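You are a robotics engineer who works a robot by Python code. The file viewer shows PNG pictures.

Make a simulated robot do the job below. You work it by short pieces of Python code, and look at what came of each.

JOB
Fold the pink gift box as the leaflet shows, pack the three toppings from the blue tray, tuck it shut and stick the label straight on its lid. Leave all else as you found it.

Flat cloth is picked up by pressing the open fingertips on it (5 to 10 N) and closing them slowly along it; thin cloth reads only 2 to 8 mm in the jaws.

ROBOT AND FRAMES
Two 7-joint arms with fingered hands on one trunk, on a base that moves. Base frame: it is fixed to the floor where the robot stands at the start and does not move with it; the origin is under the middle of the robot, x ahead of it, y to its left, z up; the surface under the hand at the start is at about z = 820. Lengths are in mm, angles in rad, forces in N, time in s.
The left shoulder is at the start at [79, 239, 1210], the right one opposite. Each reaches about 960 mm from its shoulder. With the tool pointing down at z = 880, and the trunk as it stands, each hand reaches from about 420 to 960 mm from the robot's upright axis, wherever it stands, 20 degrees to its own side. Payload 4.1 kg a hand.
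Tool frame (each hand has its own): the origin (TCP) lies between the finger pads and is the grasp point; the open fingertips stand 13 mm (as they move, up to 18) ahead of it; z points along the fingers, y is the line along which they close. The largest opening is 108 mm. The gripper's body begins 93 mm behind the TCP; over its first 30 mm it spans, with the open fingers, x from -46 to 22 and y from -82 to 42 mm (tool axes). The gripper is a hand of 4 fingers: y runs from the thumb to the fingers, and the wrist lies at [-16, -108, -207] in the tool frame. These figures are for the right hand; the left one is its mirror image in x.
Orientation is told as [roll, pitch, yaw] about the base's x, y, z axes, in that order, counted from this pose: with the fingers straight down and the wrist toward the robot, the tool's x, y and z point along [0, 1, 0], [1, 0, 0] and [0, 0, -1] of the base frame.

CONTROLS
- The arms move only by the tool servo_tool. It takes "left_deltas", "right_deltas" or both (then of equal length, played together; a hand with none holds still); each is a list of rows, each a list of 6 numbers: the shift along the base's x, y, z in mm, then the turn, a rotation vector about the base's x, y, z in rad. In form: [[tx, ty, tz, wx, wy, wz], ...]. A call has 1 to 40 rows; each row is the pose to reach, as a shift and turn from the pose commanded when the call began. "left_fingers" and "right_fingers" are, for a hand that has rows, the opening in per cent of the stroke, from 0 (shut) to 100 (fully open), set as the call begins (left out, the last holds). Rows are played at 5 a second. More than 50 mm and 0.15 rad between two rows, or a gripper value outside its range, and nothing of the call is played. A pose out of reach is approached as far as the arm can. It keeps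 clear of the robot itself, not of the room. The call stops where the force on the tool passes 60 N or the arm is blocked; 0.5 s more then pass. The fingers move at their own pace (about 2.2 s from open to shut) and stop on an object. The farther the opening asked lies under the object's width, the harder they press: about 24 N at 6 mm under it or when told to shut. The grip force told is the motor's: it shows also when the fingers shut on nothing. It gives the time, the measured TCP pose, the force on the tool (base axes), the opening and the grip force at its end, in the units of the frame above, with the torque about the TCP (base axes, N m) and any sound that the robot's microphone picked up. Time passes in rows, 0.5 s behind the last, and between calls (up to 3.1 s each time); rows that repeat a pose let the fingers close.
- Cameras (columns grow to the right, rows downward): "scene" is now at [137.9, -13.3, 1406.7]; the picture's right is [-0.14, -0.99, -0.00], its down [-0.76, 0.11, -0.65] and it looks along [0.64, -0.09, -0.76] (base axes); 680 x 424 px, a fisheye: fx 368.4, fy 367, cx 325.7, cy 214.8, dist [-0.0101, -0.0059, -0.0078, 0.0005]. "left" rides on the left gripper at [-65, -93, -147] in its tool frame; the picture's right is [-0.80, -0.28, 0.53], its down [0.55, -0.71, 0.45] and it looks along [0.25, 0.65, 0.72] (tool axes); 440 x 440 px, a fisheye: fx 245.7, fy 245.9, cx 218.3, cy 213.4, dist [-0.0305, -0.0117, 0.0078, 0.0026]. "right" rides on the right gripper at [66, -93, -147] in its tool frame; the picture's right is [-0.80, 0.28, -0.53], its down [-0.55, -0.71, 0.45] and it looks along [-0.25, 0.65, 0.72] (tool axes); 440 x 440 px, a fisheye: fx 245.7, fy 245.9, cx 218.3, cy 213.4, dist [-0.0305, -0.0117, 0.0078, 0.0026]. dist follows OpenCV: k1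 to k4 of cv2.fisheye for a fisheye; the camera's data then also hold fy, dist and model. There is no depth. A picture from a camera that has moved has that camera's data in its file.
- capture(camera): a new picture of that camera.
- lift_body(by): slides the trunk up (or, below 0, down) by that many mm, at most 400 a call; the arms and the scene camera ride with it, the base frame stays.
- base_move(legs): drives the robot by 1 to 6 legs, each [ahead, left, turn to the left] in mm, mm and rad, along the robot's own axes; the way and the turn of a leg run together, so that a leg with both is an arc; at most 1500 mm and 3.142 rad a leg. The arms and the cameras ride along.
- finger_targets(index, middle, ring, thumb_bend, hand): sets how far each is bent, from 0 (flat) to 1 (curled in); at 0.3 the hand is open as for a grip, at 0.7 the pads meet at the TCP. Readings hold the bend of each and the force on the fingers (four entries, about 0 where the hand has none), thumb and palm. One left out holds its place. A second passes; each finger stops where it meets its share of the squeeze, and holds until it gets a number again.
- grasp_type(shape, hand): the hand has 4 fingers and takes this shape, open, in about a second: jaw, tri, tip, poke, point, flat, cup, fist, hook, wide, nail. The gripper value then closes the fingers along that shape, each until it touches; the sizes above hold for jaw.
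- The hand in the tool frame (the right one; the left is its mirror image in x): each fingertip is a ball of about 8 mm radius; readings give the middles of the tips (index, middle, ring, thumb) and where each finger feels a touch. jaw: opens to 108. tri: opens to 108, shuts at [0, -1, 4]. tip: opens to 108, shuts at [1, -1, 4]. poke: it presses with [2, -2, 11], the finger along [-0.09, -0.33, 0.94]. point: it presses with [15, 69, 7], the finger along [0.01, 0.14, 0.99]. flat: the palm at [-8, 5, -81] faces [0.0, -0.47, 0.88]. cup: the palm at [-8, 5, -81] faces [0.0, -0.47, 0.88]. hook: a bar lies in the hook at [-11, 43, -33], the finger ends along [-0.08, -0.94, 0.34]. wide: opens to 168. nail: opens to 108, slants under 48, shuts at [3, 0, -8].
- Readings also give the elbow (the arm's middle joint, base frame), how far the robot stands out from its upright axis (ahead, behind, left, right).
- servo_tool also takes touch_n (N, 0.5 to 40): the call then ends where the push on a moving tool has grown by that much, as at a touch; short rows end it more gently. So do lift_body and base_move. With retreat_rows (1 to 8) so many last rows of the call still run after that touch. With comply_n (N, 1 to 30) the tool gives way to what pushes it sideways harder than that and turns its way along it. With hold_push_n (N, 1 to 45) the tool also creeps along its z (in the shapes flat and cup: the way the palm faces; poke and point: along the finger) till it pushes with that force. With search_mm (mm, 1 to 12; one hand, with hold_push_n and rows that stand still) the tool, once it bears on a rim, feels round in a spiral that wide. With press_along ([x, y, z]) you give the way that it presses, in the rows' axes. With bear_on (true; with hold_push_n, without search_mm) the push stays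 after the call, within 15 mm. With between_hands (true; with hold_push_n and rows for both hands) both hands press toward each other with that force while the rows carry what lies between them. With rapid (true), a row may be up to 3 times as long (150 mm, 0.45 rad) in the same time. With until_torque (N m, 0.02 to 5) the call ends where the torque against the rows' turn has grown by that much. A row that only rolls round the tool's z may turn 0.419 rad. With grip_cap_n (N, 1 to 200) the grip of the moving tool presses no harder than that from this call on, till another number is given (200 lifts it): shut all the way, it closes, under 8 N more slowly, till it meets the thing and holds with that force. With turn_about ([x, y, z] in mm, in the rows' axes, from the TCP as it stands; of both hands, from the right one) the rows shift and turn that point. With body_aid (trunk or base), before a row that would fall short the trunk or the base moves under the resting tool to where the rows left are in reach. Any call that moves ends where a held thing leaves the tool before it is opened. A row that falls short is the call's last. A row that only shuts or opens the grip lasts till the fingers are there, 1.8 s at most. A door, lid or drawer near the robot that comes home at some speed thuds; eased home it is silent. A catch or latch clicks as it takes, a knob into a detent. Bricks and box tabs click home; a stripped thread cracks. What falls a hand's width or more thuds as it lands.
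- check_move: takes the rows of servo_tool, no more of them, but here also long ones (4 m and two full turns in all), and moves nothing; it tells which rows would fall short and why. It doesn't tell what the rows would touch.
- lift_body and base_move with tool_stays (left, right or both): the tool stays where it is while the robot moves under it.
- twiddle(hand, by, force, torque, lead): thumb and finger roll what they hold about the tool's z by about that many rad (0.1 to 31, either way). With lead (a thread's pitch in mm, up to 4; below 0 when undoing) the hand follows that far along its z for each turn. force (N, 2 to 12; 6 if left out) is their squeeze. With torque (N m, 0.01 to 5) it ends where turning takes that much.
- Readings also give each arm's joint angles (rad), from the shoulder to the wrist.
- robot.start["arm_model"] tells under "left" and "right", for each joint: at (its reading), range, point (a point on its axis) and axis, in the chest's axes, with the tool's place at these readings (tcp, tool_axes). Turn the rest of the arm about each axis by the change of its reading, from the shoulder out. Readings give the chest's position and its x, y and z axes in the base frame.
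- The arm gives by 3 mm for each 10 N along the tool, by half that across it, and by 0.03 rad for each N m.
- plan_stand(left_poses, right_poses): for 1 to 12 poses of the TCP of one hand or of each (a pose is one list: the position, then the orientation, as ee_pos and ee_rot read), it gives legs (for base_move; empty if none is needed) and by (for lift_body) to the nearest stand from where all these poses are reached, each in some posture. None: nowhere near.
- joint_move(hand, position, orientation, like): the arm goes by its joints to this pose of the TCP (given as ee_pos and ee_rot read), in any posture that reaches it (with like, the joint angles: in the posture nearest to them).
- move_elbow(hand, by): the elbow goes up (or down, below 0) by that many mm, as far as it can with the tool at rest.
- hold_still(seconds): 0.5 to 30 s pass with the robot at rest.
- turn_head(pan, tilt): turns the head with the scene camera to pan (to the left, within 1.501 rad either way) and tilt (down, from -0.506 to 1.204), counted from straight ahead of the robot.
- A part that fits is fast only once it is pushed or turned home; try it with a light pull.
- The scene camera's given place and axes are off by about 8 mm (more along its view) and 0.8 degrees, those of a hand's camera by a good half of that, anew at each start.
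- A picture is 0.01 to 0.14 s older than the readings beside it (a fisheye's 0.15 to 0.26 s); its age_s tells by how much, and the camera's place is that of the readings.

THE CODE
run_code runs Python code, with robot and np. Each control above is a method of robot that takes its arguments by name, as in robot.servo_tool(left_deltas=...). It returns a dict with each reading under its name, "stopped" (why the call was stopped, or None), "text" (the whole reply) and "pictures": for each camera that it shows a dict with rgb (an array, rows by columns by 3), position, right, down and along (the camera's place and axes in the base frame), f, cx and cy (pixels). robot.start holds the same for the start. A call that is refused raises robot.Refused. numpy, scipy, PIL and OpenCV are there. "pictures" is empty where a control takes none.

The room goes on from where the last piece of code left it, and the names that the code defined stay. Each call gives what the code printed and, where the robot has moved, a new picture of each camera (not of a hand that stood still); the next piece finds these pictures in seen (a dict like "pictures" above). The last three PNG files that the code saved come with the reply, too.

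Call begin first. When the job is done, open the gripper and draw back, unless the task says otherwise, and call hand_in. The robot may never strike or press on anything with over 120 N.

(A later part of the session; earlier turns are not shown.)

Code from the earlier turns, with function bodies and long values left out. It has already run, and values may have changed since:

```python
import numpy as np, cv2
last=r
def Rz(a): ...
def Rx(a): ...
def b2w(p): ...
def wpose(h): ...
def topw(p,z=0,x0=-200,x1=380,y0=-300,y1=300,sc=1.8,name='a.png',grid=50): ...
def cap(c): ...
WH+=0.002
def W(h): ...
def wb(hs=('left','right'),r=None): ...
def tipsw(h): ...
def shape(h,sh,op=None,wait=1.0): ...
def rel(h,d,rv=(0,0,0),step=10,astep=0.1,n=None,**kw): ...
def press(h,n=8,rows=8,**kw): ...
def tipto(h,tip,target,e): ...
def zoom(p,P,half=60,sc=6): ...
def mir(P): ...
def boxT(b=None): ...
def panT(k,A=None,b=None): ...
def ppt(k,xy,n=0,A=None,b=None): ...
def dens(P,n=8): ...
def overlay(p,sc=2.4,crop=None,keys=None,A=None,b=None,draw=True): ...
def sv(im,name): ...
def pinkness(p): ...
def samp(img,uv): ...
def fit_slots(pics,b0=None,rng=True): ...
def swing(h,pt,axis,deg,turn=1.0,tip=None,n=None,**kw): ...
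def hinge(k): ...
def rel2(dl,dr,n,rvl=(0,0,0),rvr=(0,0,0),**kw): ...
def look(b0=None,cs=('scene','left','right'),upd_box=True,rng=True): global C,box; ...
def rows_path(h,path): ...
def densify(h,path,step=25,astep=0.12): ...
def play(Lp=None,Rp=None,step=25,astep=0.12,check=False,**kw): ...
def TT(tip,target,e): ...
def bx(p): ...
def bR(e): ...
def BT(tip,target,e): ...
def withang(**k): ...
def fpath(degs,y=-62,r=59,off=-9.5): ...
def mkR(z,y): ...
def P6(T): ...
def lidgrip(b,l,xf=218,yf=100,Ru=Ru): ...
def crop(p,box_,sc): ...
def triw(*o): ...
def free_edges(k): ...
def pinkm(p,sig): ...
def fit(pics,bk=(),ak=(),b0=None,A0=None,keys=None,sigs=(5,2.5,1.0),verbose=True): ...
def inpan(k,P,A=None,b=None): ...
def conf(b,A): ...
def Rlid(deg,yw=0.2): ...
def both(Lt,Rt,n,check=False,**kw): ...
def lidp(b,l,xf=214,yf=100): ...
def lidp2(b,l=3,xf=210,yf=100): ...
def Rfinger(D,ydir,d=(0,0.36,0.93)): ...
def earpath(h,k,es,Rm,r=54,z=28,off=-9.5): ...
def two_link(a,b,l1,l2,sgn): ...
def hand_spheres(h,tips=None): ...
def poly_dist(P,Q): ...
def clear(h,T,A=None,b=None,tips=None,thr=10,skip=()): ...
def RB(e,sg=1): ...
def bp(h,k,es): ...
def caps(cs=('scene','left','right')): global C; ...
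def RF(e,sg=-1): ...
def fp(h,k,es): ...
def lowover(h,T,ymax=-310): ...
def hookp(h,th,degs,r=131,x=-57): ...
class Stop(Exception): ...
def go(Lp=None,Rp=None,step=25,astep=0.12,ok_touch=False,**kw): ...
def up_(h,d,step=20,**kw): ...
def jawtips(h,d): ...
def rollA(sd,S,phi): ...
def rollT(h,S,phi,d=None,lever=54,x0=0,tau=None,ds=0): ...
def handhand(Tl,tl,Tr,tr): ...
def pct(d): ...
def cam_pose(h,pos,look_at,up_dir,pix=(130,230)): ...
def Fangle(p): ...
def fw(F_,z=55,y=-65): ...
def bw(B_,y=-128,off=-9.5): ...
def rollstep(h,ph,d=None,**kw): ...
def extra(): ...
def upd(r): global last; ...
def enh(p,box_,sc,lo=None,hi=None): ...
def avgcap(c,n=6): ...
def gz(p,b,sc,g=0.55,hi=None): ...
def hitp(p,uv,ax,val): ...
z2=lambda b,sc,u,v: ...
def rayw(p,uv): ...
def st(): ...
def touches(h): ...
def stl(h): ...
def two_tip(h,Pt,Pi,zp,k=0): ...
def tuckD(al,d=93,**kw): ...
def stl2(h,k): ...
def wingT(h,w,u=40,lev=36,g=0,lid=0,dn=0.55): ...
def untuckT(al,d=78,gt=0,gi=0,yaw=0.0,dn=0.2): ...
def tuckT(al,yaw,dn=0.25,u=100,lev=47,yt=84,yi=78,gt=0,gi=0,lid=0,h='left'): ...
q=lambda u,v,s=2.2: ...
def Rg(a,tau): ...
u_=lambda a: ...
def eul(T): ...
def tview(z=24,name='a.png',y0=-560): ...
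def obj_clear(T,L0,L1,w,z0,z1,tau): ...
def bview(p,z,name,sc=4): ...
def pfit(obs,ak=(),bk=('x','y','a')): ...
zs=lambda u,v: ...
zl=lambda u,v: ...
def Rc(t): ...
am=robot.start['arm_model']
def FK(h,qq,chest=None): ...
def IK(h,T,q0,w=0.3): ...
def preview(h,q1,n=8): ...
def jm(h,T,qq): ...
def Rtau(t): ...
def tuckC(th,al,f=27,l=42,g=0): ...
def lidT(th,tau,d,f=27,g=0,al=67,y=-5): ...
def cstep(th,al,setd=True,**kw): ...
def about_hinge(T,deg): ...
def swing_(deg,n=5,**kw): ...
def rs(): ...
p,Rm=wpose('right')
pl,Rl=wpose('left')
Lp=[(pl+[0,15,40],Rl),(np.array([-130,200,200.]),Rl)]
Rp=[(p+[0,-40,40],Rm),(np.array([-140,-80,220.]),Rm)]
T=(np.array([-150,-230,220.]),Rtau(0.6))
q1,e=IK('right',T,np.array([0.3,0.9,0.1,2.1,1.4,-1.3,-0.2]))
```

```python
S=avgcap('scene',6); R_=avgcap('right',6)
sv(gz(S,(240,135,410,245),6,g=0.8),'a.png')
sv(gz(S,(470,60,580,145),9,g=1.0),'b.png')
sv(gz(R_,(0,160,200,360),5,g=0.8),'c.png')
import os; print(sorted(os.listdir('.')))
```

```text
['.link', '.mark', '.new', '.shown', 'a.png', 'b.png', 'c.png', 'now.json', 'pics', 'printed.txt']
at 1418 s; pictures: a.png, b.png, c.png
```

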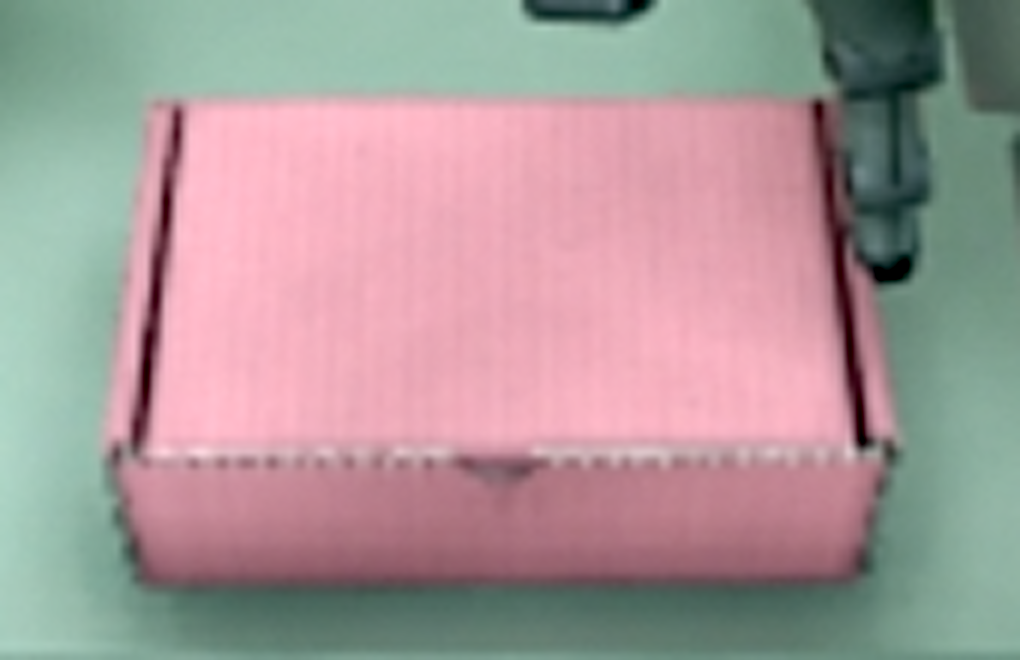

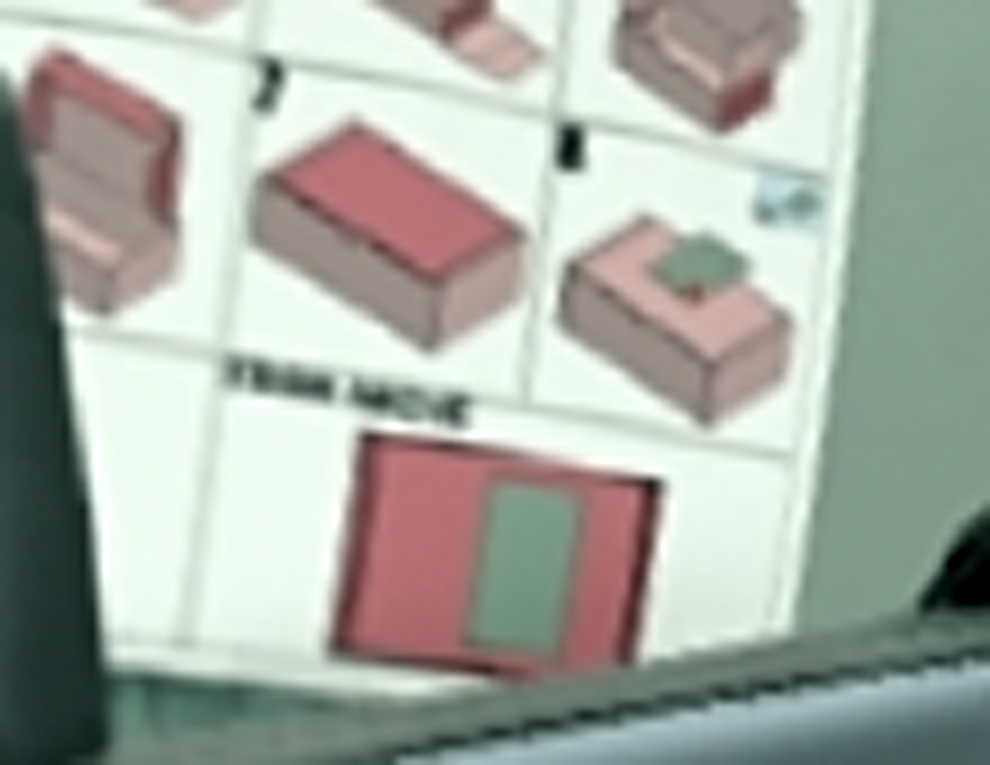

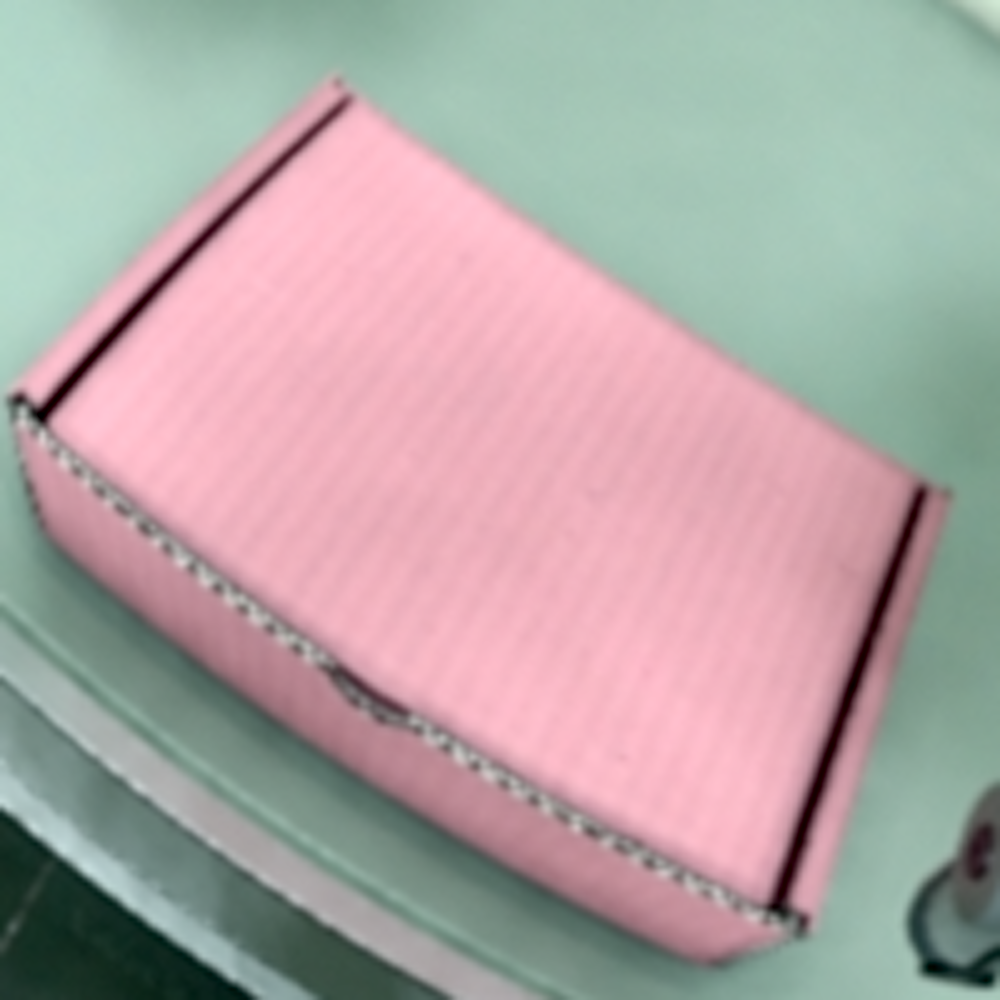

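```python
print(am['right']['range'])
for tgt,Rm in [([-130,-330,230],Rtau(0.6)),([-130,-330,230],Rz(0.5)@Rtau(0.8)),([-150,-380,200],Rz(0.6)@Rtau(0.8)),([-150,-380,200],Rg(0,0.9))]:
    T=(np.array(tgt,float),Rm)
    q1,e=IK('right',T,np.array([0.3,0.9,0.1,2.1,1.4,-1.3,-0.2]));print(tgt,q1.round(2),round(e,1))
    preview('right',q1,4)
```

```text
[[-1.15192, 2.96706], [-0.40143, 2.56563], [-2.56563, 2.56563], [0.03491, 2.51327], [-2.86234, 2.86234], [-2.00713, 2.00713], [-3.00197, 3.00197]]
[-130, -330, 230] [ 0.11  0.71 -0.1   2.5   0.18 -1.28  0.65] 0.0
  tcp [-142.  -79.  222.] elbow [-275. -434.  360.] wrist [-293.  -96.  401.]
  tcp [-141.  -71.  229.] elbow [-310. -450.  275.] wrist [-289. -134.  400.]
  tcp [-126. -111.  240.] elbow [-369. -464.  201.] wrist [-287. -193.  389.]
  tcp [-114. -201.  240.] elbow [-449. -475.  143.] wrist [-299. -268.  366.]
  tcp [-130. -330.  230.] elbow [-545. -480.  108.] wrist [-336. -348.  340.]
[-130, -330, 230] [ 0.03  0.54  0.34  2.38  1.08 -1.   -0.17] 0.0
  tcp [-142.  -79.  222.] elbow [-275. -434.  360.] wrist [-293.  -96.  401.]
  tcp [-158.  -49.  220.] elbow [-308. -440.  264.] wrist [-268. -133.  409.]
  tcp [-146.  -73.  237.] elbow [-372. -445.  178.] wrist [-245. -213.  396.]
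  tcp [-122. -167.  244.] elbow [-464. -447.  111.] wrist [-253. -327.  354.]
  tcp [-130. -330.  230.] elbow [-577. -440.   72.] wrist [-317. -453.  297.]
[-150, -380, 200] [-0.05  0.6   0.49  2.25  1.46 -1.02 -0.47] 0.0
  tcp [-142.  -79.  222.] elbow [-275. -434.  360.] wrist [-293.  -96.  401.]
  tcp [-156.  -64.  206.] elbow [-314. -446.  262.] wrist [-251. -142.  405.]
  tcp [-146. -101.  209.] elbow [-386. -458.  177.] wrist [-218. -241.  382.]
  tcp [-128. -205.  209.] elbow [-487. -465.  114.] wrist [-233. -377.  328.]
  tcp [-150. -380.  200.] elbow [-610. -462.   85.] wrist [-324. -522.  267.]
[-150, -380, 200] [-0.01  0.89  0.34  2.32  1.45 -1.2  -1.35] 0.0
  tcp [-142.  -79.  222.] elbow [-275. -434.  360.] wrist [-293.  -96.  401.]
  tcp [-153. -113.  195.] elbow [-322. -467.  279.] wrist [-253. -155.  402.]
  tcp [-149. -174.  181.] elbow [-395. -498.  215.] wrist [-230. -251.  387.]
  tcp [-141. -263.  178.] elbow [-487. -523.  174.] wrist [-243. -369.  360.]
  tcp [-150. -380.  200.] elbow [-592. -540.  163.] wrist [-302. -488.  341.]
at 1418 s; pictures: none, as the robot has not moved
```

```python
shape('right','jaw',60)
T=(np.array([-150,-380,220.]),Rz(0.6)@Rtau(0.8))
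q1,e=IK('right',T,np.array([0.3,0.9,0.1,2.1,1.4,-1.3,-0.2]))
jm('right',T,q1)
upd(robot.turn_head(pan=-0.35,tilt=0.6))
S2=avgcap('scene',8)
```

```text
right [-150. -379.  219.] [-0.264, 1.129, 0.269, 2.267, 1.627, -0.408, -0.375] [-662. -583.  237.] []
at 1427 s; pictures: scene, right
```

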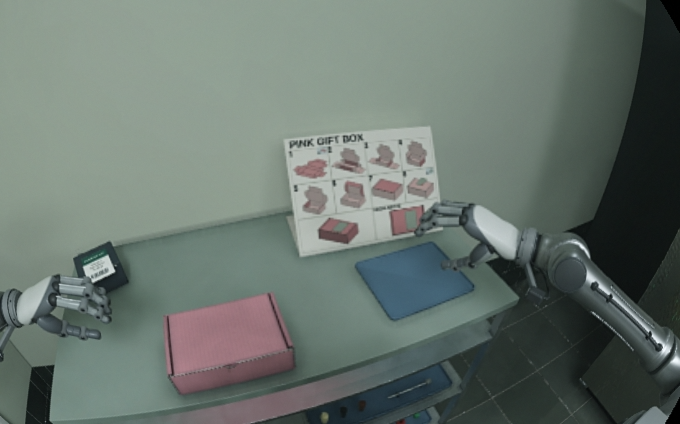

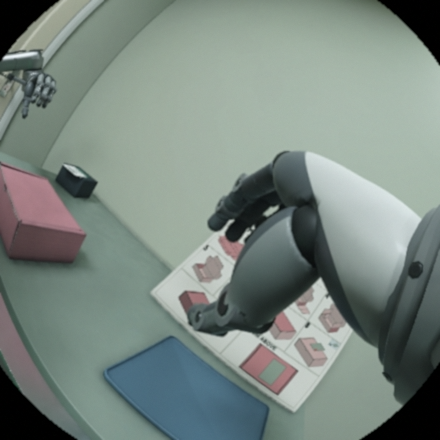

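```python
R2=avgcap('right',6)
sv(crop(R2,(230,320,340,410),9),'a.png'); sv(crop(S2,(300,190,450,260),7),'b.png')
print(triw((S2,407,220),(R2,270,369)))
print(triw((S2,301,255),(R2,151,293)))
print(b2w(R2['position']), Rz(-WH)@R2['along'])
```

```text
(array([ 150.8, -531.4,   44.9]), [(0.1, -0.1), (-0.2, 0.1)])
(array([ 149.7, -222.9,    5.8]), [(-0.1, 0.9), (0.9, -0.4)])
[-325.56019329 -428.82879823  259.9637539 ] [ 0.93274978  0.35881601 -0.03505598]
at 1427 s; pictures: a.png, b.png
```

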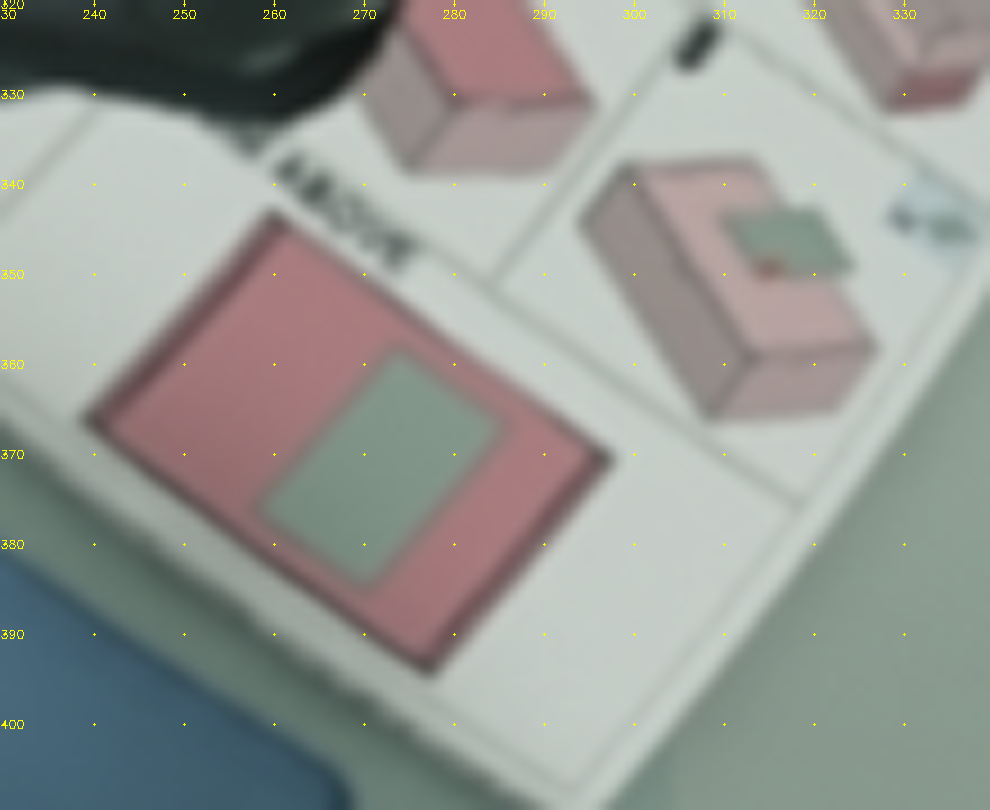

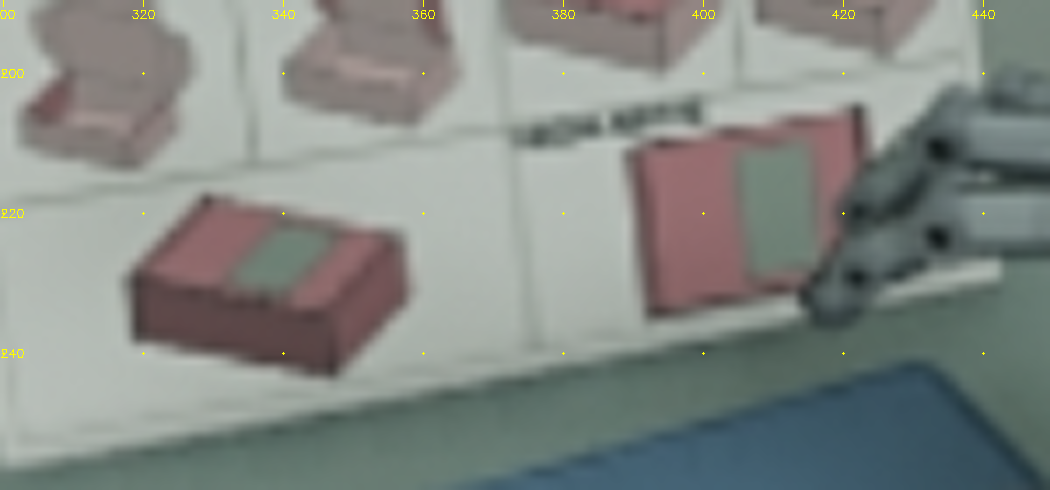

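```python
def und(p,uv):
    o,d=rayw(p,uv); Rm=Rz(-WH)@np.stack([p['right'],p['down'],p['along']],1); return d
# plane through the panel: use a virtual pinhole facing the panel
o,dc=rayw(R2,(269,369)); ex=np.cross(dc,[0,0,1]); ex/=np.linalg.norm(ex); ey=np.cross(dc,ex)
def vp(uv): d=rayw(R2,uv)[1]; return np.array([d@ex,d@ey])/(d@dc)
src=np.float32([vp(u) for u in [(259.7,342.7),(298,370.5),(277.3,395),(238.3,366.2)]])
dst=np.float32([[-118.5,76],[118.5,76],[118.5,-76],[-118.5,-76]])
H=cv2.getPerspectiveTransform(src,dst)
for uv in [(273.6,357.8),(286,366.8),(270.2,385.6),(257.7,376.3)]:
    v=H@np.r_[vp(uv),1]; print((v[:2]/v[2]).round(1))
Hi=np.linalg.inv(H)
xs,ys=np.meshgrid(np.arange(-140,140,0.28),np.arange(100,-100,-0.28))
v=np.stack([xs,ys,np.ones_like(xs)],-1)@Hi.T; v=v[...,:2]/v[...,2:]
P=o+400*(dc+v[...,:1]*ex+v[...,1:]*ey)
```

```text
[-18.   57.9]
[58.7 57.6]
[ 60.1 -58.8]
[-16.5 -58. ]
at 1427 s; pictures: none, as the robot has not moved
```

```python
upd(robot.turn_head(pan=0.25,tilt=0.8))
def Rl(hd,t,roll=0): return Rz(hd)@Rx(roll)@mkR([np.cos(t),0,-np.sin(t)],[np.sin(t),0,np.cos(t)])
print(last['left_joint angles'])
for t in (0.4,0.6,0.8):
  for tgt,hd in [([150,282,72],0.37),([60,247,130],0.37),([-140,-24,100],0)]:
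    T=(np.array(tgt,float),Rl(hd,t))
    q1,e=IK('left',T,np.array([0.25,1.0,0,2.1,1.2,-1.0,0.95]));p_,R_m,pts=FK('left',q1)
    print(t,tgt,q1.round(2),round(e,1),'elbow',pts[3].round(0),'wrist',pts[5].round(0),'cam',(T[0]+T[1]@[-65,-93,-147]).round(0))
```

```text
[0.426, 0.71, 0.037, 1.782, 2.173, -1.398, -0.963]
0.4 [150, 282, 72] [ 0.78  0.57 -1.19  1.   -0.99 -1.18  2.25] 0.0 elbow [-330.  389.  171.] wrist [-73. 213.  53.] cam [ 14. 159.  44.]
0.4 [60, 247, 130] [ 0.57  0.61 -0.94  1.49 -1.07 -1.26  1.85] 0.0 elbow [-390.  420.  131.] wrist [-163.  178.  111.] cam [-76. 124. 102.]
0.4 [-140, -24, 100] [ 0.45  0.31 -1.28  1.73 -1.32 -1.4   1.66] 0.0 elbow [-434.  318.   59.] wrist [-373.   -8.   81.] cam [-312.  -89.   72.]
0.6 [150, 282, 72] [ 0.7   0.56 -0.95  1.14 -0.87 -1.02  1.95] 0.0 elbow [-348.  393.  152.] wrist [-72. 213.  99.] cam [ 11. 159.  78.]
0.6 [60, 247, 130] [ 0.51  0.55 -0.78  1.6  -0.87 -1.18  1.58] 0.0 elbow [-403.  404.  111.] wrist [-162.  178.  157.] cam [-79. 124. 136.]
0.6 [-140, -24, 100] [ 0.37  0.26 -1.17  1.84 -1.15 -1.33  1.43] 0.0 elbow [-460.  301.   43.] wrist [-372.   -8.  127.] cam [-314.  -89.  106.]
0.8 [150, 282, 72] [ 0.65  0.5  -0.74  1.23 -0.65 -0.96  1.59] 0.0 elbow [-355.  378.  136.] wrist [-63. 217. 145.] cam [ 16. 160. 113.]
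0.8 [60, 247, 130] [ 0.53  0.51 -0.69  1.69 -0.61 -1.23  1.34] 0.0 elbow [-396.  392.  110.] wrist [-153.  182.  203.] cam [-74. 125. 171.]
0.8 [-140, -24, 100] [ 0.36  0.2  -1.11  1.94 -0.92 -1.39  1.22] 0.0 elbow [-462.  280.   39.] wrist [-362.   -8.  173.] cam [-309.  -89.  141.]
at 1429 s; pictures: scene
```

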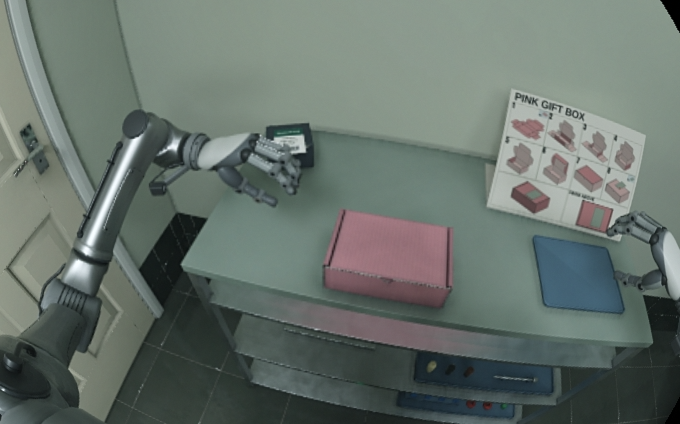

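```python
upd(robot.turn_head(pan=-1.2,tilt=0.8))
S3=cap('scene')
topw(S3,z=-820,x0=-1400,x1=400,y0=-1800,y1=0,sc=0.5,name='a.png',grid=200)
print(last['text'])
```

```text
clock: 1430.8
left_ee_pos: [530.0, -57.5, 1020.1]
left_ee_rot: [-0.001, -0.85, -1.209]
left_contact_force: [0.4, -0.2, 0.6]
left_moment: [0.0, 0.03, -0.02]
left_grip_width: 41.9
left_grasp_force: 0.2
left_shape: jaw
left_bend: [0.54, 0.54, 0.54, 0.55]
left_finger forces: [0.0, 0.0, 0.1, 0.1, 0.0, 0.0]
left_fingertips: [[-8.2, 29.2, 4.0], [10.3, 28.8, 4.4], [27.5, 30.1, -0.3], [1.4, -30.0, 3.0]]
left_joint angles: [0.426, 0.71, 0.037, 1.782, 2.173, -1.398, -0.963]
left_elbow: [148.3, 89.6, 966.6]
right_ee_pos: [725.2, -602.8, 1039.3]
right_ee_rot: [0.004, -0.8, 0.983]
right_contact_force: [0.4, -0.7, 0.6]
right_moment: [0.0, 0.02, 0.02]
right_grip_width: 64.3
right_grasp_force: 0.0
right_shape: jaw
right_bend: [0.46, 0.46, 0.46, 0.46]
right_finger forces: [0.1, 0.0, 0.1, 0.0, 0.0, 0.1]
right_fingertips: [[8.9, 39.7, 4.0], [-10.4, 40.1, 4.4], [-28.0, 41.6, 0.1], [-4.0, -40.6, 2.4]]
right_joint angles: [-0.264, 1.129, 0.269, 2.267, 1.627, -0.41, -0.377]
right_elbow: [323.4, -981.1, 1057.0]
trunk travel left (down, up): [-719.0, 221.0]
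robot x, y, heading: [82.6, -446.1, 0.375]
stands out: [627.0, 289.0, 553.0, 671.0]
chest position: [87.6, -445.1, 1210.5]
chest axes: [[0.9303, 0.3667, -0.0027], [-0.3667, 0.9304, 0.0006], [0.0027, 0.0005, 1.0]]
head pan, tilt: [-1.201, 0.801]
at 1431 s; pictures: scene, a.png
```

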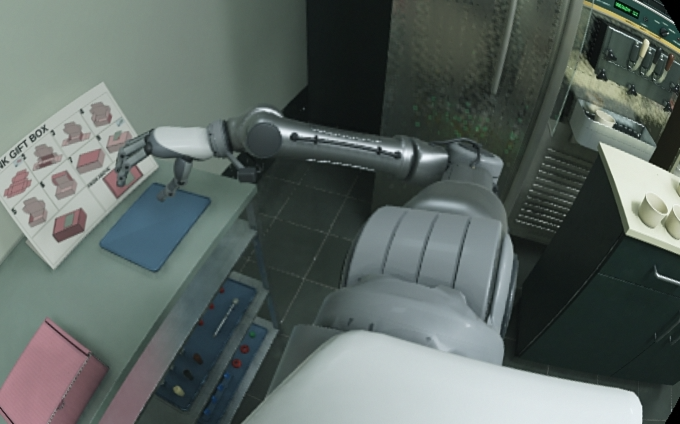

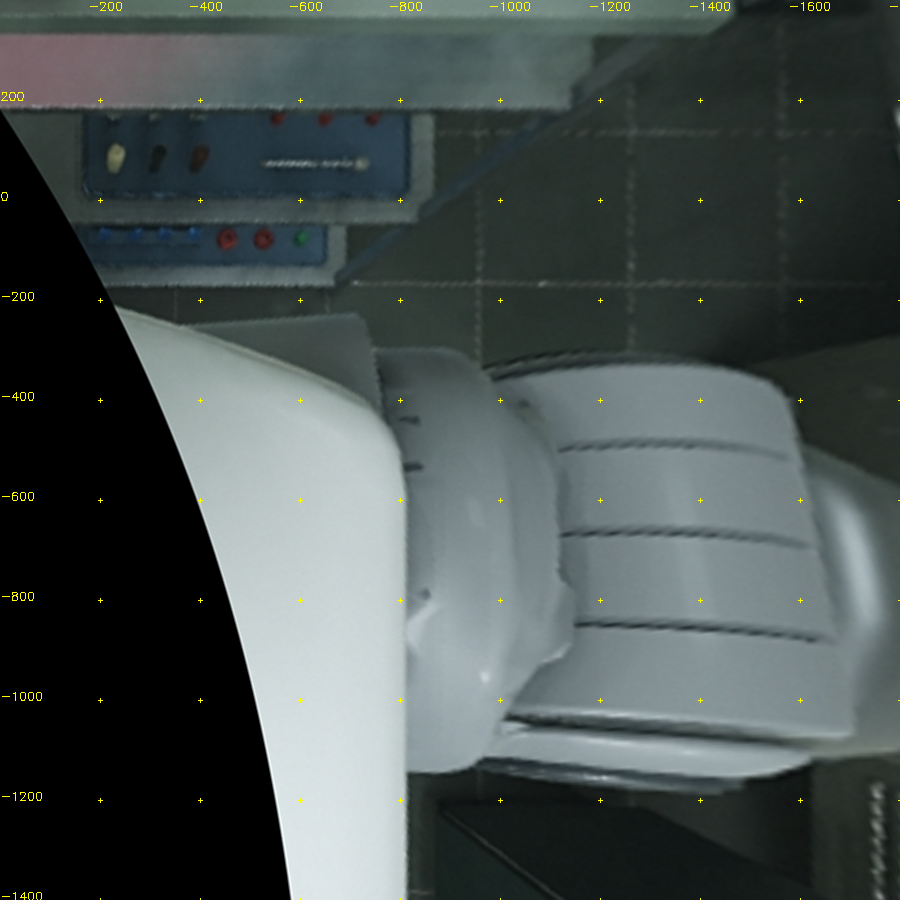

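```python
upd(robot.turn_head(pan=0.35,tilt=0.8))
upd(robot.base_move(legs=[[30,-150,0]])); wb()
print(last['robot x, y, heading'], b2w(list(last['robot x, y, heading'][:2])+[820]))
for t in (0.5,0.7):
  for tgt,hd in [([150,282,72],0.37),([90,260,140],0.37),([-140,-24,100],0)]:
    T=(np.array(tgt,float),Rl(hd,t))
    q1,e=IK('left',T,np.array([0.4,0.6,-0.3,1.6,0,-1.0,1.0]));p_,R_m,pts=FK('left',q1)
    print(t,tgt,q1.round(2),round(e,1),'elbow',pts[3].round(0),'wrist',pts[5].round(0),'cam',(T[0]+T[1]@[-65,-93,-147]).round(0))
T=(np.array([90,260,140.]),Rl(0.37,0.7))
q1,e=IK('left',T,np.array([0.4,0.6,-0.3,1.6,0,-1.0,1.0])); preview('left',q1)
pl,Rl0=wpose('left')
print(play([(np.array([-20,170,200.]),Rl(-0.5,0.7)),T],None,check=True))
```

```text
l [-101.1   48.2  200.3] [-1.000e-03 -8.500e-01 -1.584e+00] F [0.4 0.5 0.1] w 41.9 ff [0.0, 0.0, 0.0, 0.0, 0.0, 0.0]
r [-119.6 -527.7  220.2] [ 0.007 -0.8    0.609] F [0.8 0.3 0.2] w 64.3 ff [0.0, 0.1, 0.1, 0.0, 0.0, 0.1]
  t 1434.8 stopped None []
[165.7, -573.9, 0.376] [-659.20233165 -146.25772645    0.        ]
0.5 [150, 282, 72] [ 0.52  0.74 -0.75  1.11 -1.18 -0.82  2.22] 0.0 elbow [-380.  316.  153.] wrist [-74. 213.  76.] cam [ 12. 159.  61.]
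0.5 [90, 260, 140] [ 0.31  0.65 -0.41  1.52 -1.07 -0.76  1.73] 0.0 elbow [-443.  307.  106.] wrist [-134.  191.  144.] cam [-48. 137. 129.]
0.5 [-140, -24, 100] [ 0.05  0.54 -0.91  2.04 -1.35 -1.    1.6 ] 0.0 elbow [-551.  268.   51.] wrist [-373.   -8.  104.] cam [-314.  -89.   89.]
0.7 [150, 282, 72] [ 0.43  0.55 -0.35  1.22 -0.92 -0.59  1.61] 0.0 elbow [-397.  269.  105.] wrist [-68. 215. 123.] cam [ 13. 159.  96.]
0.7 [90, 260, 140] [ 0.32  0.52 -0.26  1.64 -0.66 -0.78  1.19] 0.0 elbow [-436.  268.   83.] wrist [-128.  193.  191.] cam [-47. 137. 164.]
0.7 [-140, -24, 100] [-0.04  0.38 -0.79  2.17 -1.03 -0.94  1.17] 0.0 elbow [-582.  214.   27.] wrist [-368.   -8.  151.] cam [-312.  -89.  124.]
  tcp [-105.   52.  201.] elbow [-407.  330.  146.] wrist [-86. 279. 256.]
  tcp [-57.  78. 137.] elbow [-409.  323.  137.] wrist [-83. 288. 238.]
  tcp [-16. 118.  87.] elbow [-412.  315.  129.] wrist [-83. 294. 226.]
  tcp [ 18. 164.  55.] elbow [-416.  308.  121.] wrist [-87. 294. 218.]
  tcp [ 44. 211.  41.] elbow [-419.  300.  113.] wrist [-93. 288. 214.]
  tcp [ 65. 250.  47.] elbow [-423.  292.  105.] wrist [-100.  275.  212.]
  tcp [ 79. 275.  70.] elbow [-427.  284.   97.] wrist [-109.  253.  208.]
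  tcp [ 87. 280. 104.] elbow [-431.  276.   90.] wrist [-118.  226.  202.]
  tcp [ 90. 260. 140.] elbow [-436.  268.   83.] wrist [-128.  193.  191.]
every row is in reach
at 1435 s; pictures: scene, right, left
```

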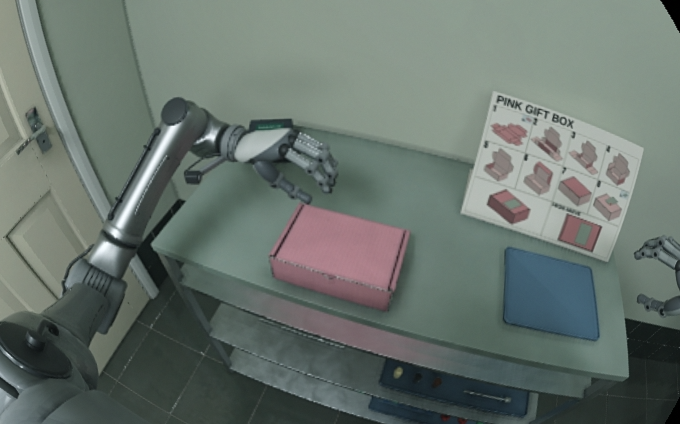

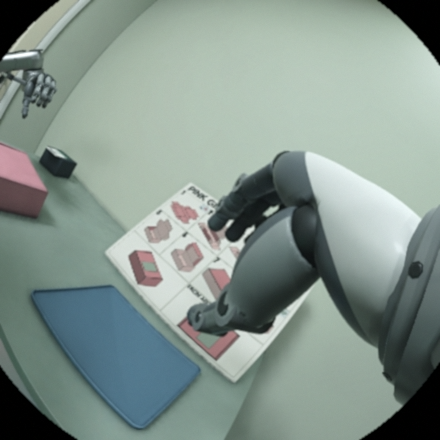

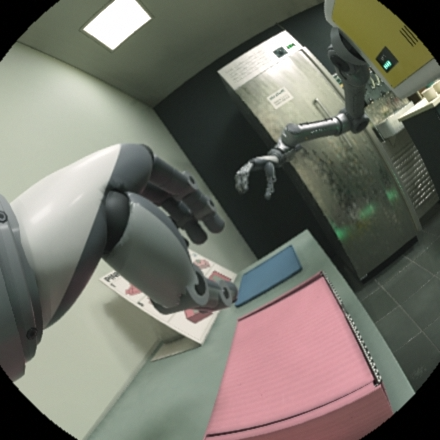

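```python
go([(np.array([-20,170,210.]),Rl(-0.5,0.7)),(np.array([70,252,160.]),Rl(0.37,0.7))],None)
shape('left','tri',30); wb()
print(last['left_joint angles'],b2w(last['left_elbow']).round(0),last['left_fingertips'])
```

```text
l [ 71.1 255.4 159.6] [ 0.002 -0.873  0.368] F [-0.1  0.2  0.9] w 32.2 ff [0.1, 0.1, 0.0, 0.0, 0.1, 0.0]
r [-119.5 -528.3  219.8] [ 0.007 -0.8    0.609] F [ 0.4 -0.6  0.6] w 64.3 ff [0.1, 0.0, 0.0, 0.1, 0.1, 0.1]
  t 1444.2 stopped None ["left joints allow a turn about the tool's z of: [5.585, -0.175]"]
[0.354, 0.016, 0.213, 1.789, -0.452, -0.649, 0.344] [-424.   94.   43.] [[-8.4, 22.4, 3.6], [8.8, 24.5, 4.8], [26.3, -7.5, -59.8], [0.6, -24.3, 3.3]]
at 1444 s; pictures: scene, left
```

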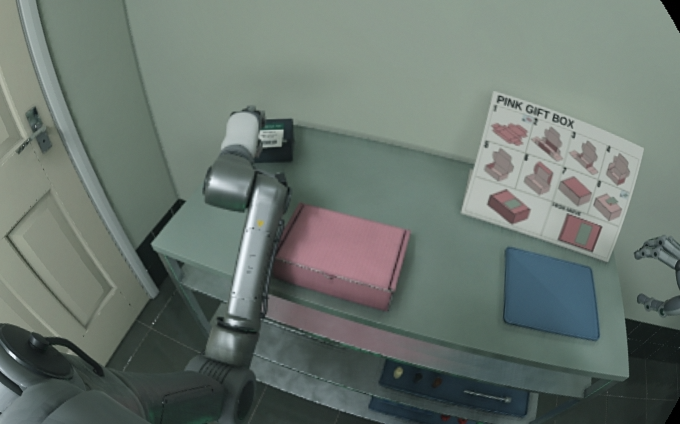

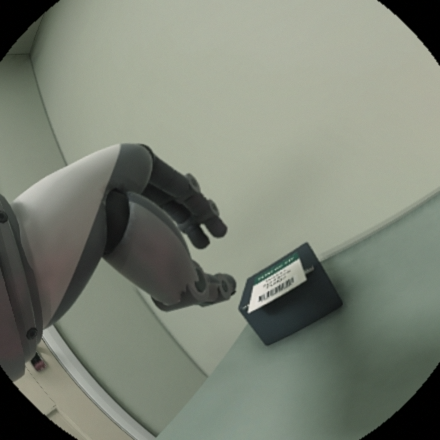

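```python
upd(robot.move_elbow(hand='left',by=70)); print(last['left_joint angles'],b2w(last['left_elbow']).round(0))
upd(robot.hold_still(seconds=0.7))
La=avgcap('left',8)
sv(crop(La,(230,230,350,350),8),'a.png')
go([(np.array([120,325,175.]),Rl(0.37,0.85))],None); upd(robot.hold_still(seconds=0.7))
Lb=avgcap('left',8)
print(last['left_joint angles'],b2w(last['left_elbow']).round(0))
```

```text
[0.311, 0.674, -0.384, 1.756, -0.611, -0.911, 1.304] [-443.  314.  112.]
[0.45, 0.81, -0.375, 1.611, -0.239, -0.866, 1.171] [-404.  350.  164.]
at 1449 s; pictures: scene, left, a.png
```

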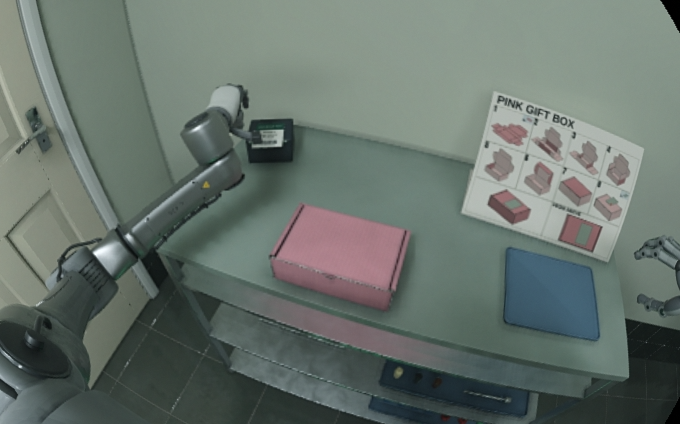

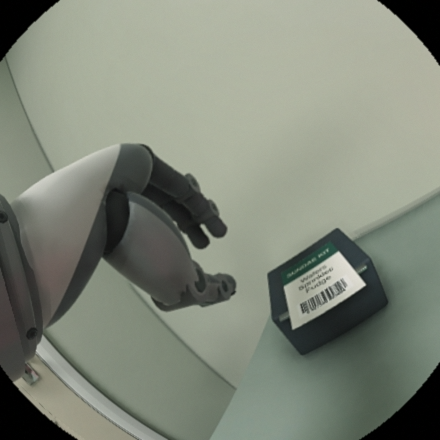

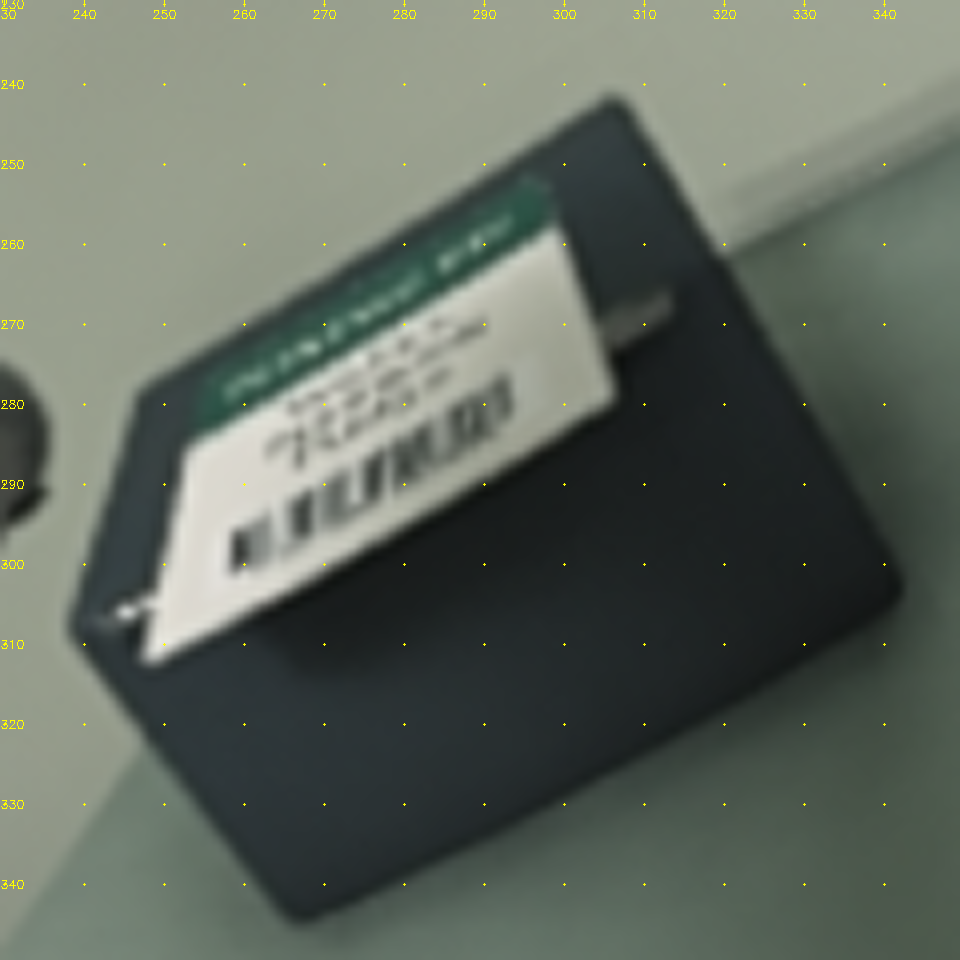

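```python
sv(crop(Lb,(260,220,395,360),7),'a.png')
topw(Lb,z=72.5,x0=100,x1=320,y0=200,y1=400,sc=4.5,name='b.png',grid=20)
topw(La,z=72.5,x0=100,x1=320,y0=200,y1=400,sc=4.5,name='c.png',grid=20)
```

```text
at 1449 s; pictures: a.png, b.png, c.png
```

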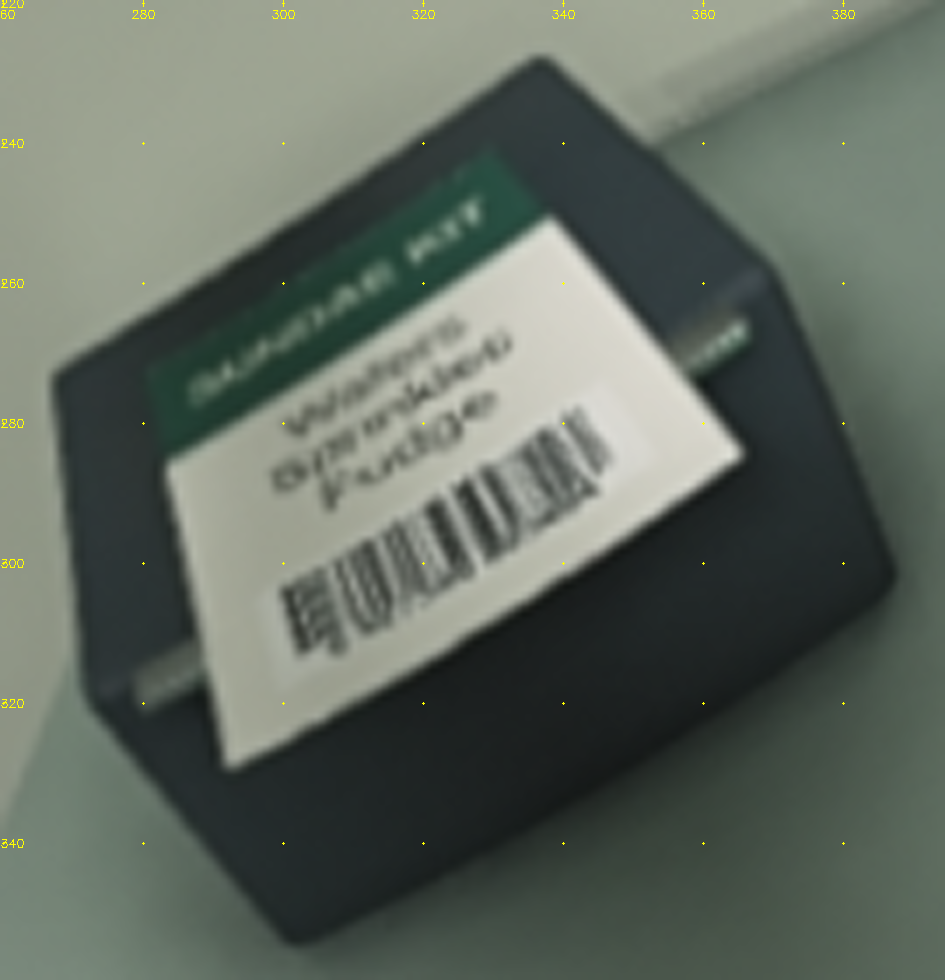

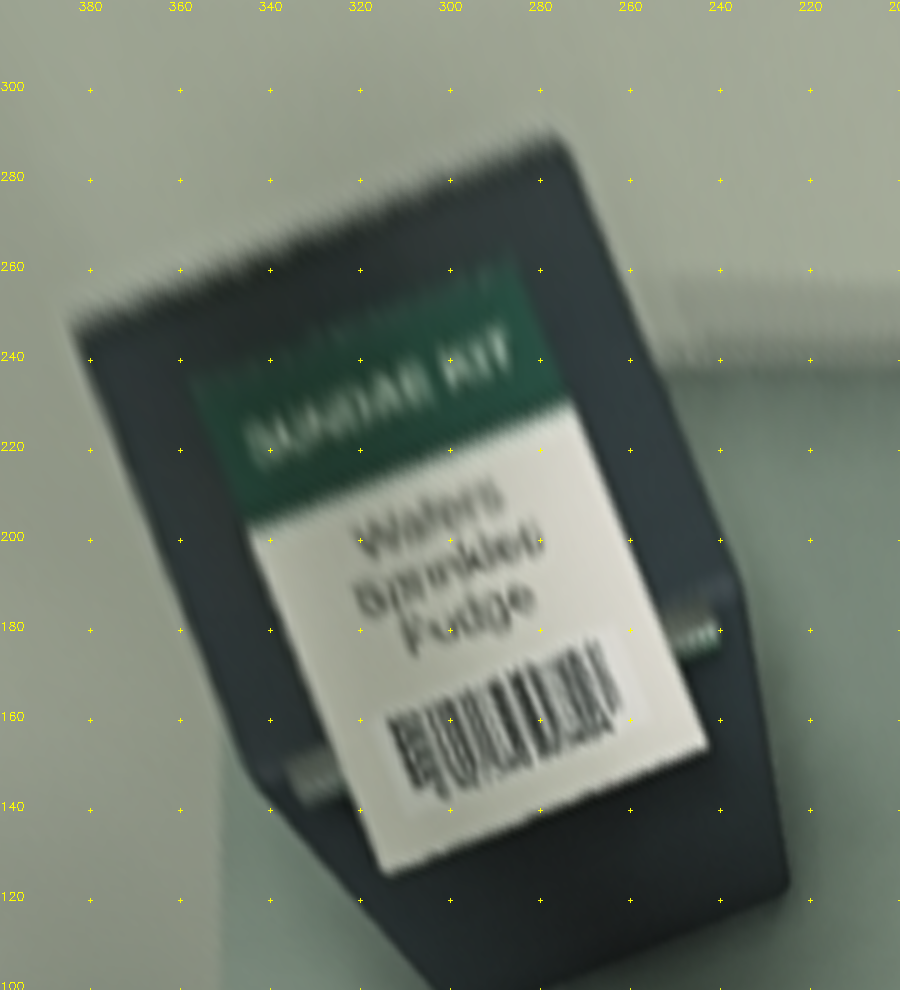

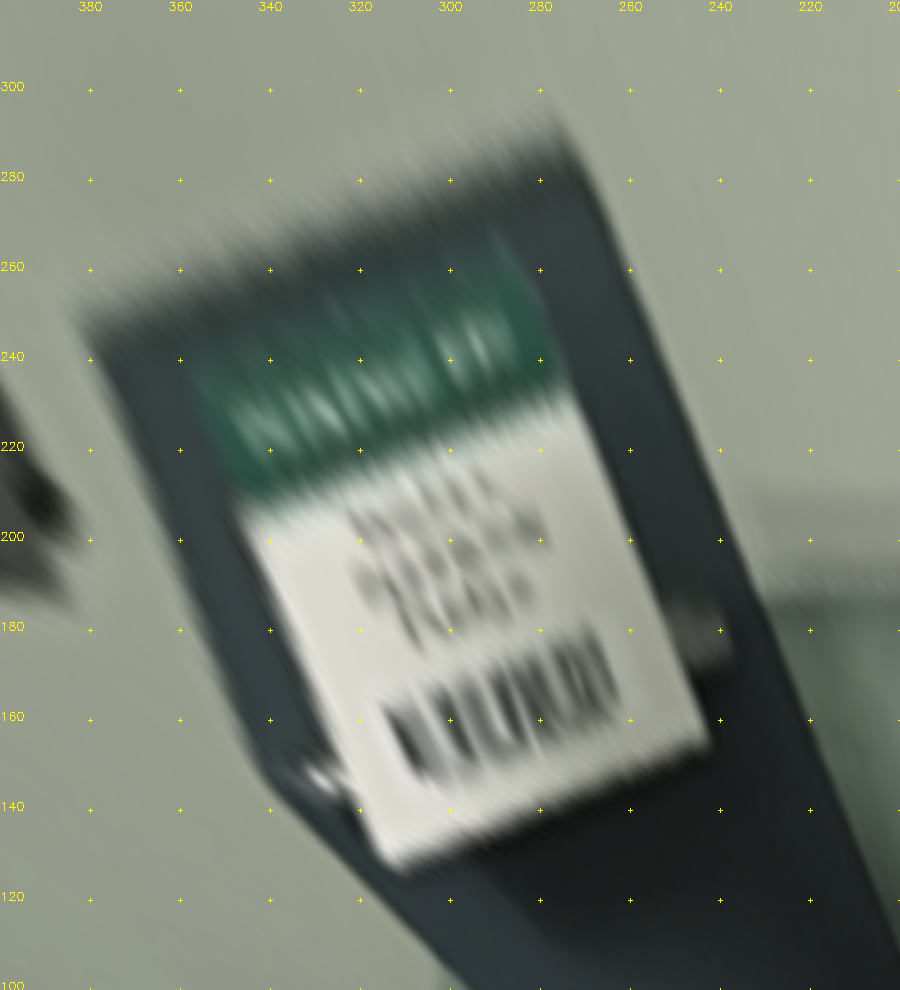

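```python
PT={'FL':((247.6,312.6),(292,329.5)),'FR':((306.8,279.3),(366,284.6)),'ML':((252.5,285.3),(283.3,285.8)),'MR':((299,257.8),(338.3,250.3)),
'pR':((313.8,268.5),(366.7,268)),'pL':((244,307.5),(280,321.5)),'footL':((266,345.2),(301.5,354.8)),'footR':((343,303),(387.7,302.5)),'topBR':((306.5,241),(337,227.3)),'topBL':((247,278.3),(267,273))}
L2={}
for k,(a_,b_) in PT.items():
    X,r_=triw((La,*a_),(Lb,*b_)); L2[k]=X; print(k,X,r_)
print(last['right_joint angles'])
T=(np.array([60,-60,130.]),Rl(1.45,0.6))
q1,e=IK('right',T,np.array([0.3,0.9,0.1,2.1,1.4,-1.3,-0.2]));print(q1.round(2),e);preview('right',q1,4)
```

```text
FL [126.3 314.1  72.8] [(-0.5, 0.5), (0.6, -0.7)]
FR [154.5 242.1  72.7] [(-0.3, 0.5), (0.3, -0.6)]
ML [198.4 342.1  75.1] [(-0.2, 0.3), (0.2, -0.3)]
MR [230.7 272.6  72.8] [(-0.1, 0.3), (0.1, -0.3)]
pR [182.2 240.7  69.1] [(-0.2, 0.5), (0.3, -0.6)]
pL [144.2 332.5  71.1] [(-1.2, 1.2), (1.4, -1.6)]
footL [149.  344.8  -0.4] [(-0.3, 0.3), (0.4, -0.4)]
footR [193.9 235.1  -1. ] [(-0.4, 0.7), (0.4, -0.8)]
topBR [294.2 275.5  70.7] [(-0.2, 0.5), (0.2, -0.6)]
topBL [252.2 386.7  70. ] [(-0.3, 0.5), (0.4, -0.6)]
[-0.264, 1.129, 0.271, 2.267, 1.627, -0.41, -0.375]
[ 0.79  0.06 -0.02  1.16  1.64 -1.21 -1.23] 0.0018363152243911947
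  tcp [-123. -527.  222.] elbow [-631. -734.  237.] wrist [-297. -669.  287.]
  tcp [ -43. -546.  168.] elbow [-558. -679.  146.] wrist [-223. -685.  224.]
  tcp [  35. -461.  114.] elbow [-458. -596.   96.] wrist [-122. -628.  161.]
  tcp [  85. -283.   99.] elbow [-359. -488.   96.] wrist [ -17. -491.  135.]
  tcp [ 60. -60. 130.] elbow [-288. -365.  141.] wrist [  48. -292.  158.]
at 1449 s; pictures: none, as the robot has not moved
```

```python
LO=np.array([140.4,278.1,72.7]); LH=0.375
def lab(u,v,w): return LO+Rz(LH)@np.array([u,v,w],float)
def Rf(hd,t,roll=np.pi): return Rl(hd,t)@Rz(roll)
qn=np.array(last['left_joint angles']); print(qn, am['left']['range'])
for q0 in ([0.5,0.7,-0.3,1.5,0,0,-2.0],[0.5,0.7,-0.3,1.5,0,0.5,2.5],[0.5,0.7,-0.3,1.5,1.5,-0.5,2.5],[0.5,0.7,-0.3,1.5,-1.5,-0.5,-1.0]):
  for tgt,hd,t in [(lab(10,0,0),LH,0.08),([-140,-24,110],0,0.3)]:
    T=(np.array(tgt,float),Rf(hd,t))
    q1,e=IK('left',T,np.array(q0));p_,R_m,pts=FK('left',q1)
    print(t,q1.round(2),round(e,1),'elbow',pts[3].round(0),'wrist',pts[5].round(0),'cam',(T[0]+T[1]@[-65,-93,-147]).round(0))
P0=np.array([60,250,220.])
path=[(P0,Rl(0.37,0.6))]+[(P0,Rf(0.37,0.6-0.4*s,np.pi*s)) for s in (0.25,0.5,0.75,1)]
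print(play(path,None,check=True,astep=0.14))
path2=[(P0,Rl(0.37,0.6))]+[(P0,Rf(0.37,0.6-0.4*s,-np.pi*s)) for s in (0.25,0.5,0.75,1)]
print(play(path2,None,check=True,astep=0.14))
```

```text
[ 0.45   0.81  -0.375  1.611 -0.239 -0.866  1.171] [[-1.15192, 2.96706], [-0.40143, 2.56563], [-2.56563, 2.56563], [0.03491, 2.51327], [-2.86234, 2.86234], [-2.00713, 2.00713], [-3.00197, 3.00197]]
0.08 [ 0.59  0.65 -0.55  1.43  0.15 -1.13 -2.13] 0.0 elbow [-351.  287.  152.] wrist [-28. 194. 197.] cam [ -4. 291. 177.]
0.3 [ 0.27  0.16 -0.74  2.36 -0.18 -2.   -2.39] 0.0 elbow [-462.  129.   29.] wrist [-306.  -40.  274.] cam [-253.   41.  242.]
0.08 [ 0.87 -0.21  0.88  1.3  -0.53 -0.97  2.99] 0.0 elbow [-294.   -4.  151.] wrist [-28. 194. 197.] cam [ -4. 291. 177.]
0.3 [ 0.04 -0.39 -0.36  2.33 -0.49 -1.8   2.99] 33.8 elbow [-547.  -63.   42.] wrist [-310.   -9.  272.] cam [-253.   41.  242.]
0.08 [ 0.87 -0.21  0.87  1.3  -0.53 -0.97  2.99] 0.0 elbow [-294.   -4.  151.] wrist [-28. 194. 197.] cam [ -4. 291. 177.]
0.3 [ 0.04 -0.39 -0.36  2.33 -0.49 -1.8   2.99] 33.8 elbow [-547.  -63.   42.] wrist [-310.   -9.  272.] cam [-253.   41.  242.]
0.08 [ 0.61  0.69 -0.62  1.44  0.18 -1.12 -2.07] 0.0 elbow [-349.  299.  164.] wrist [-28. 194. 197.] cam [ -4. 291. 177.]
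0.3 [ 0.27  0.16 -0.74  2.36 -0.18 -2.   -2.39] 0.0 elbow [-462.  129.   29.] wrist [-306.  -40.  274.] cam [-253.   41.  242.]
every row is in reach
every row is in reach
at 1449 s; pictures: scene
```

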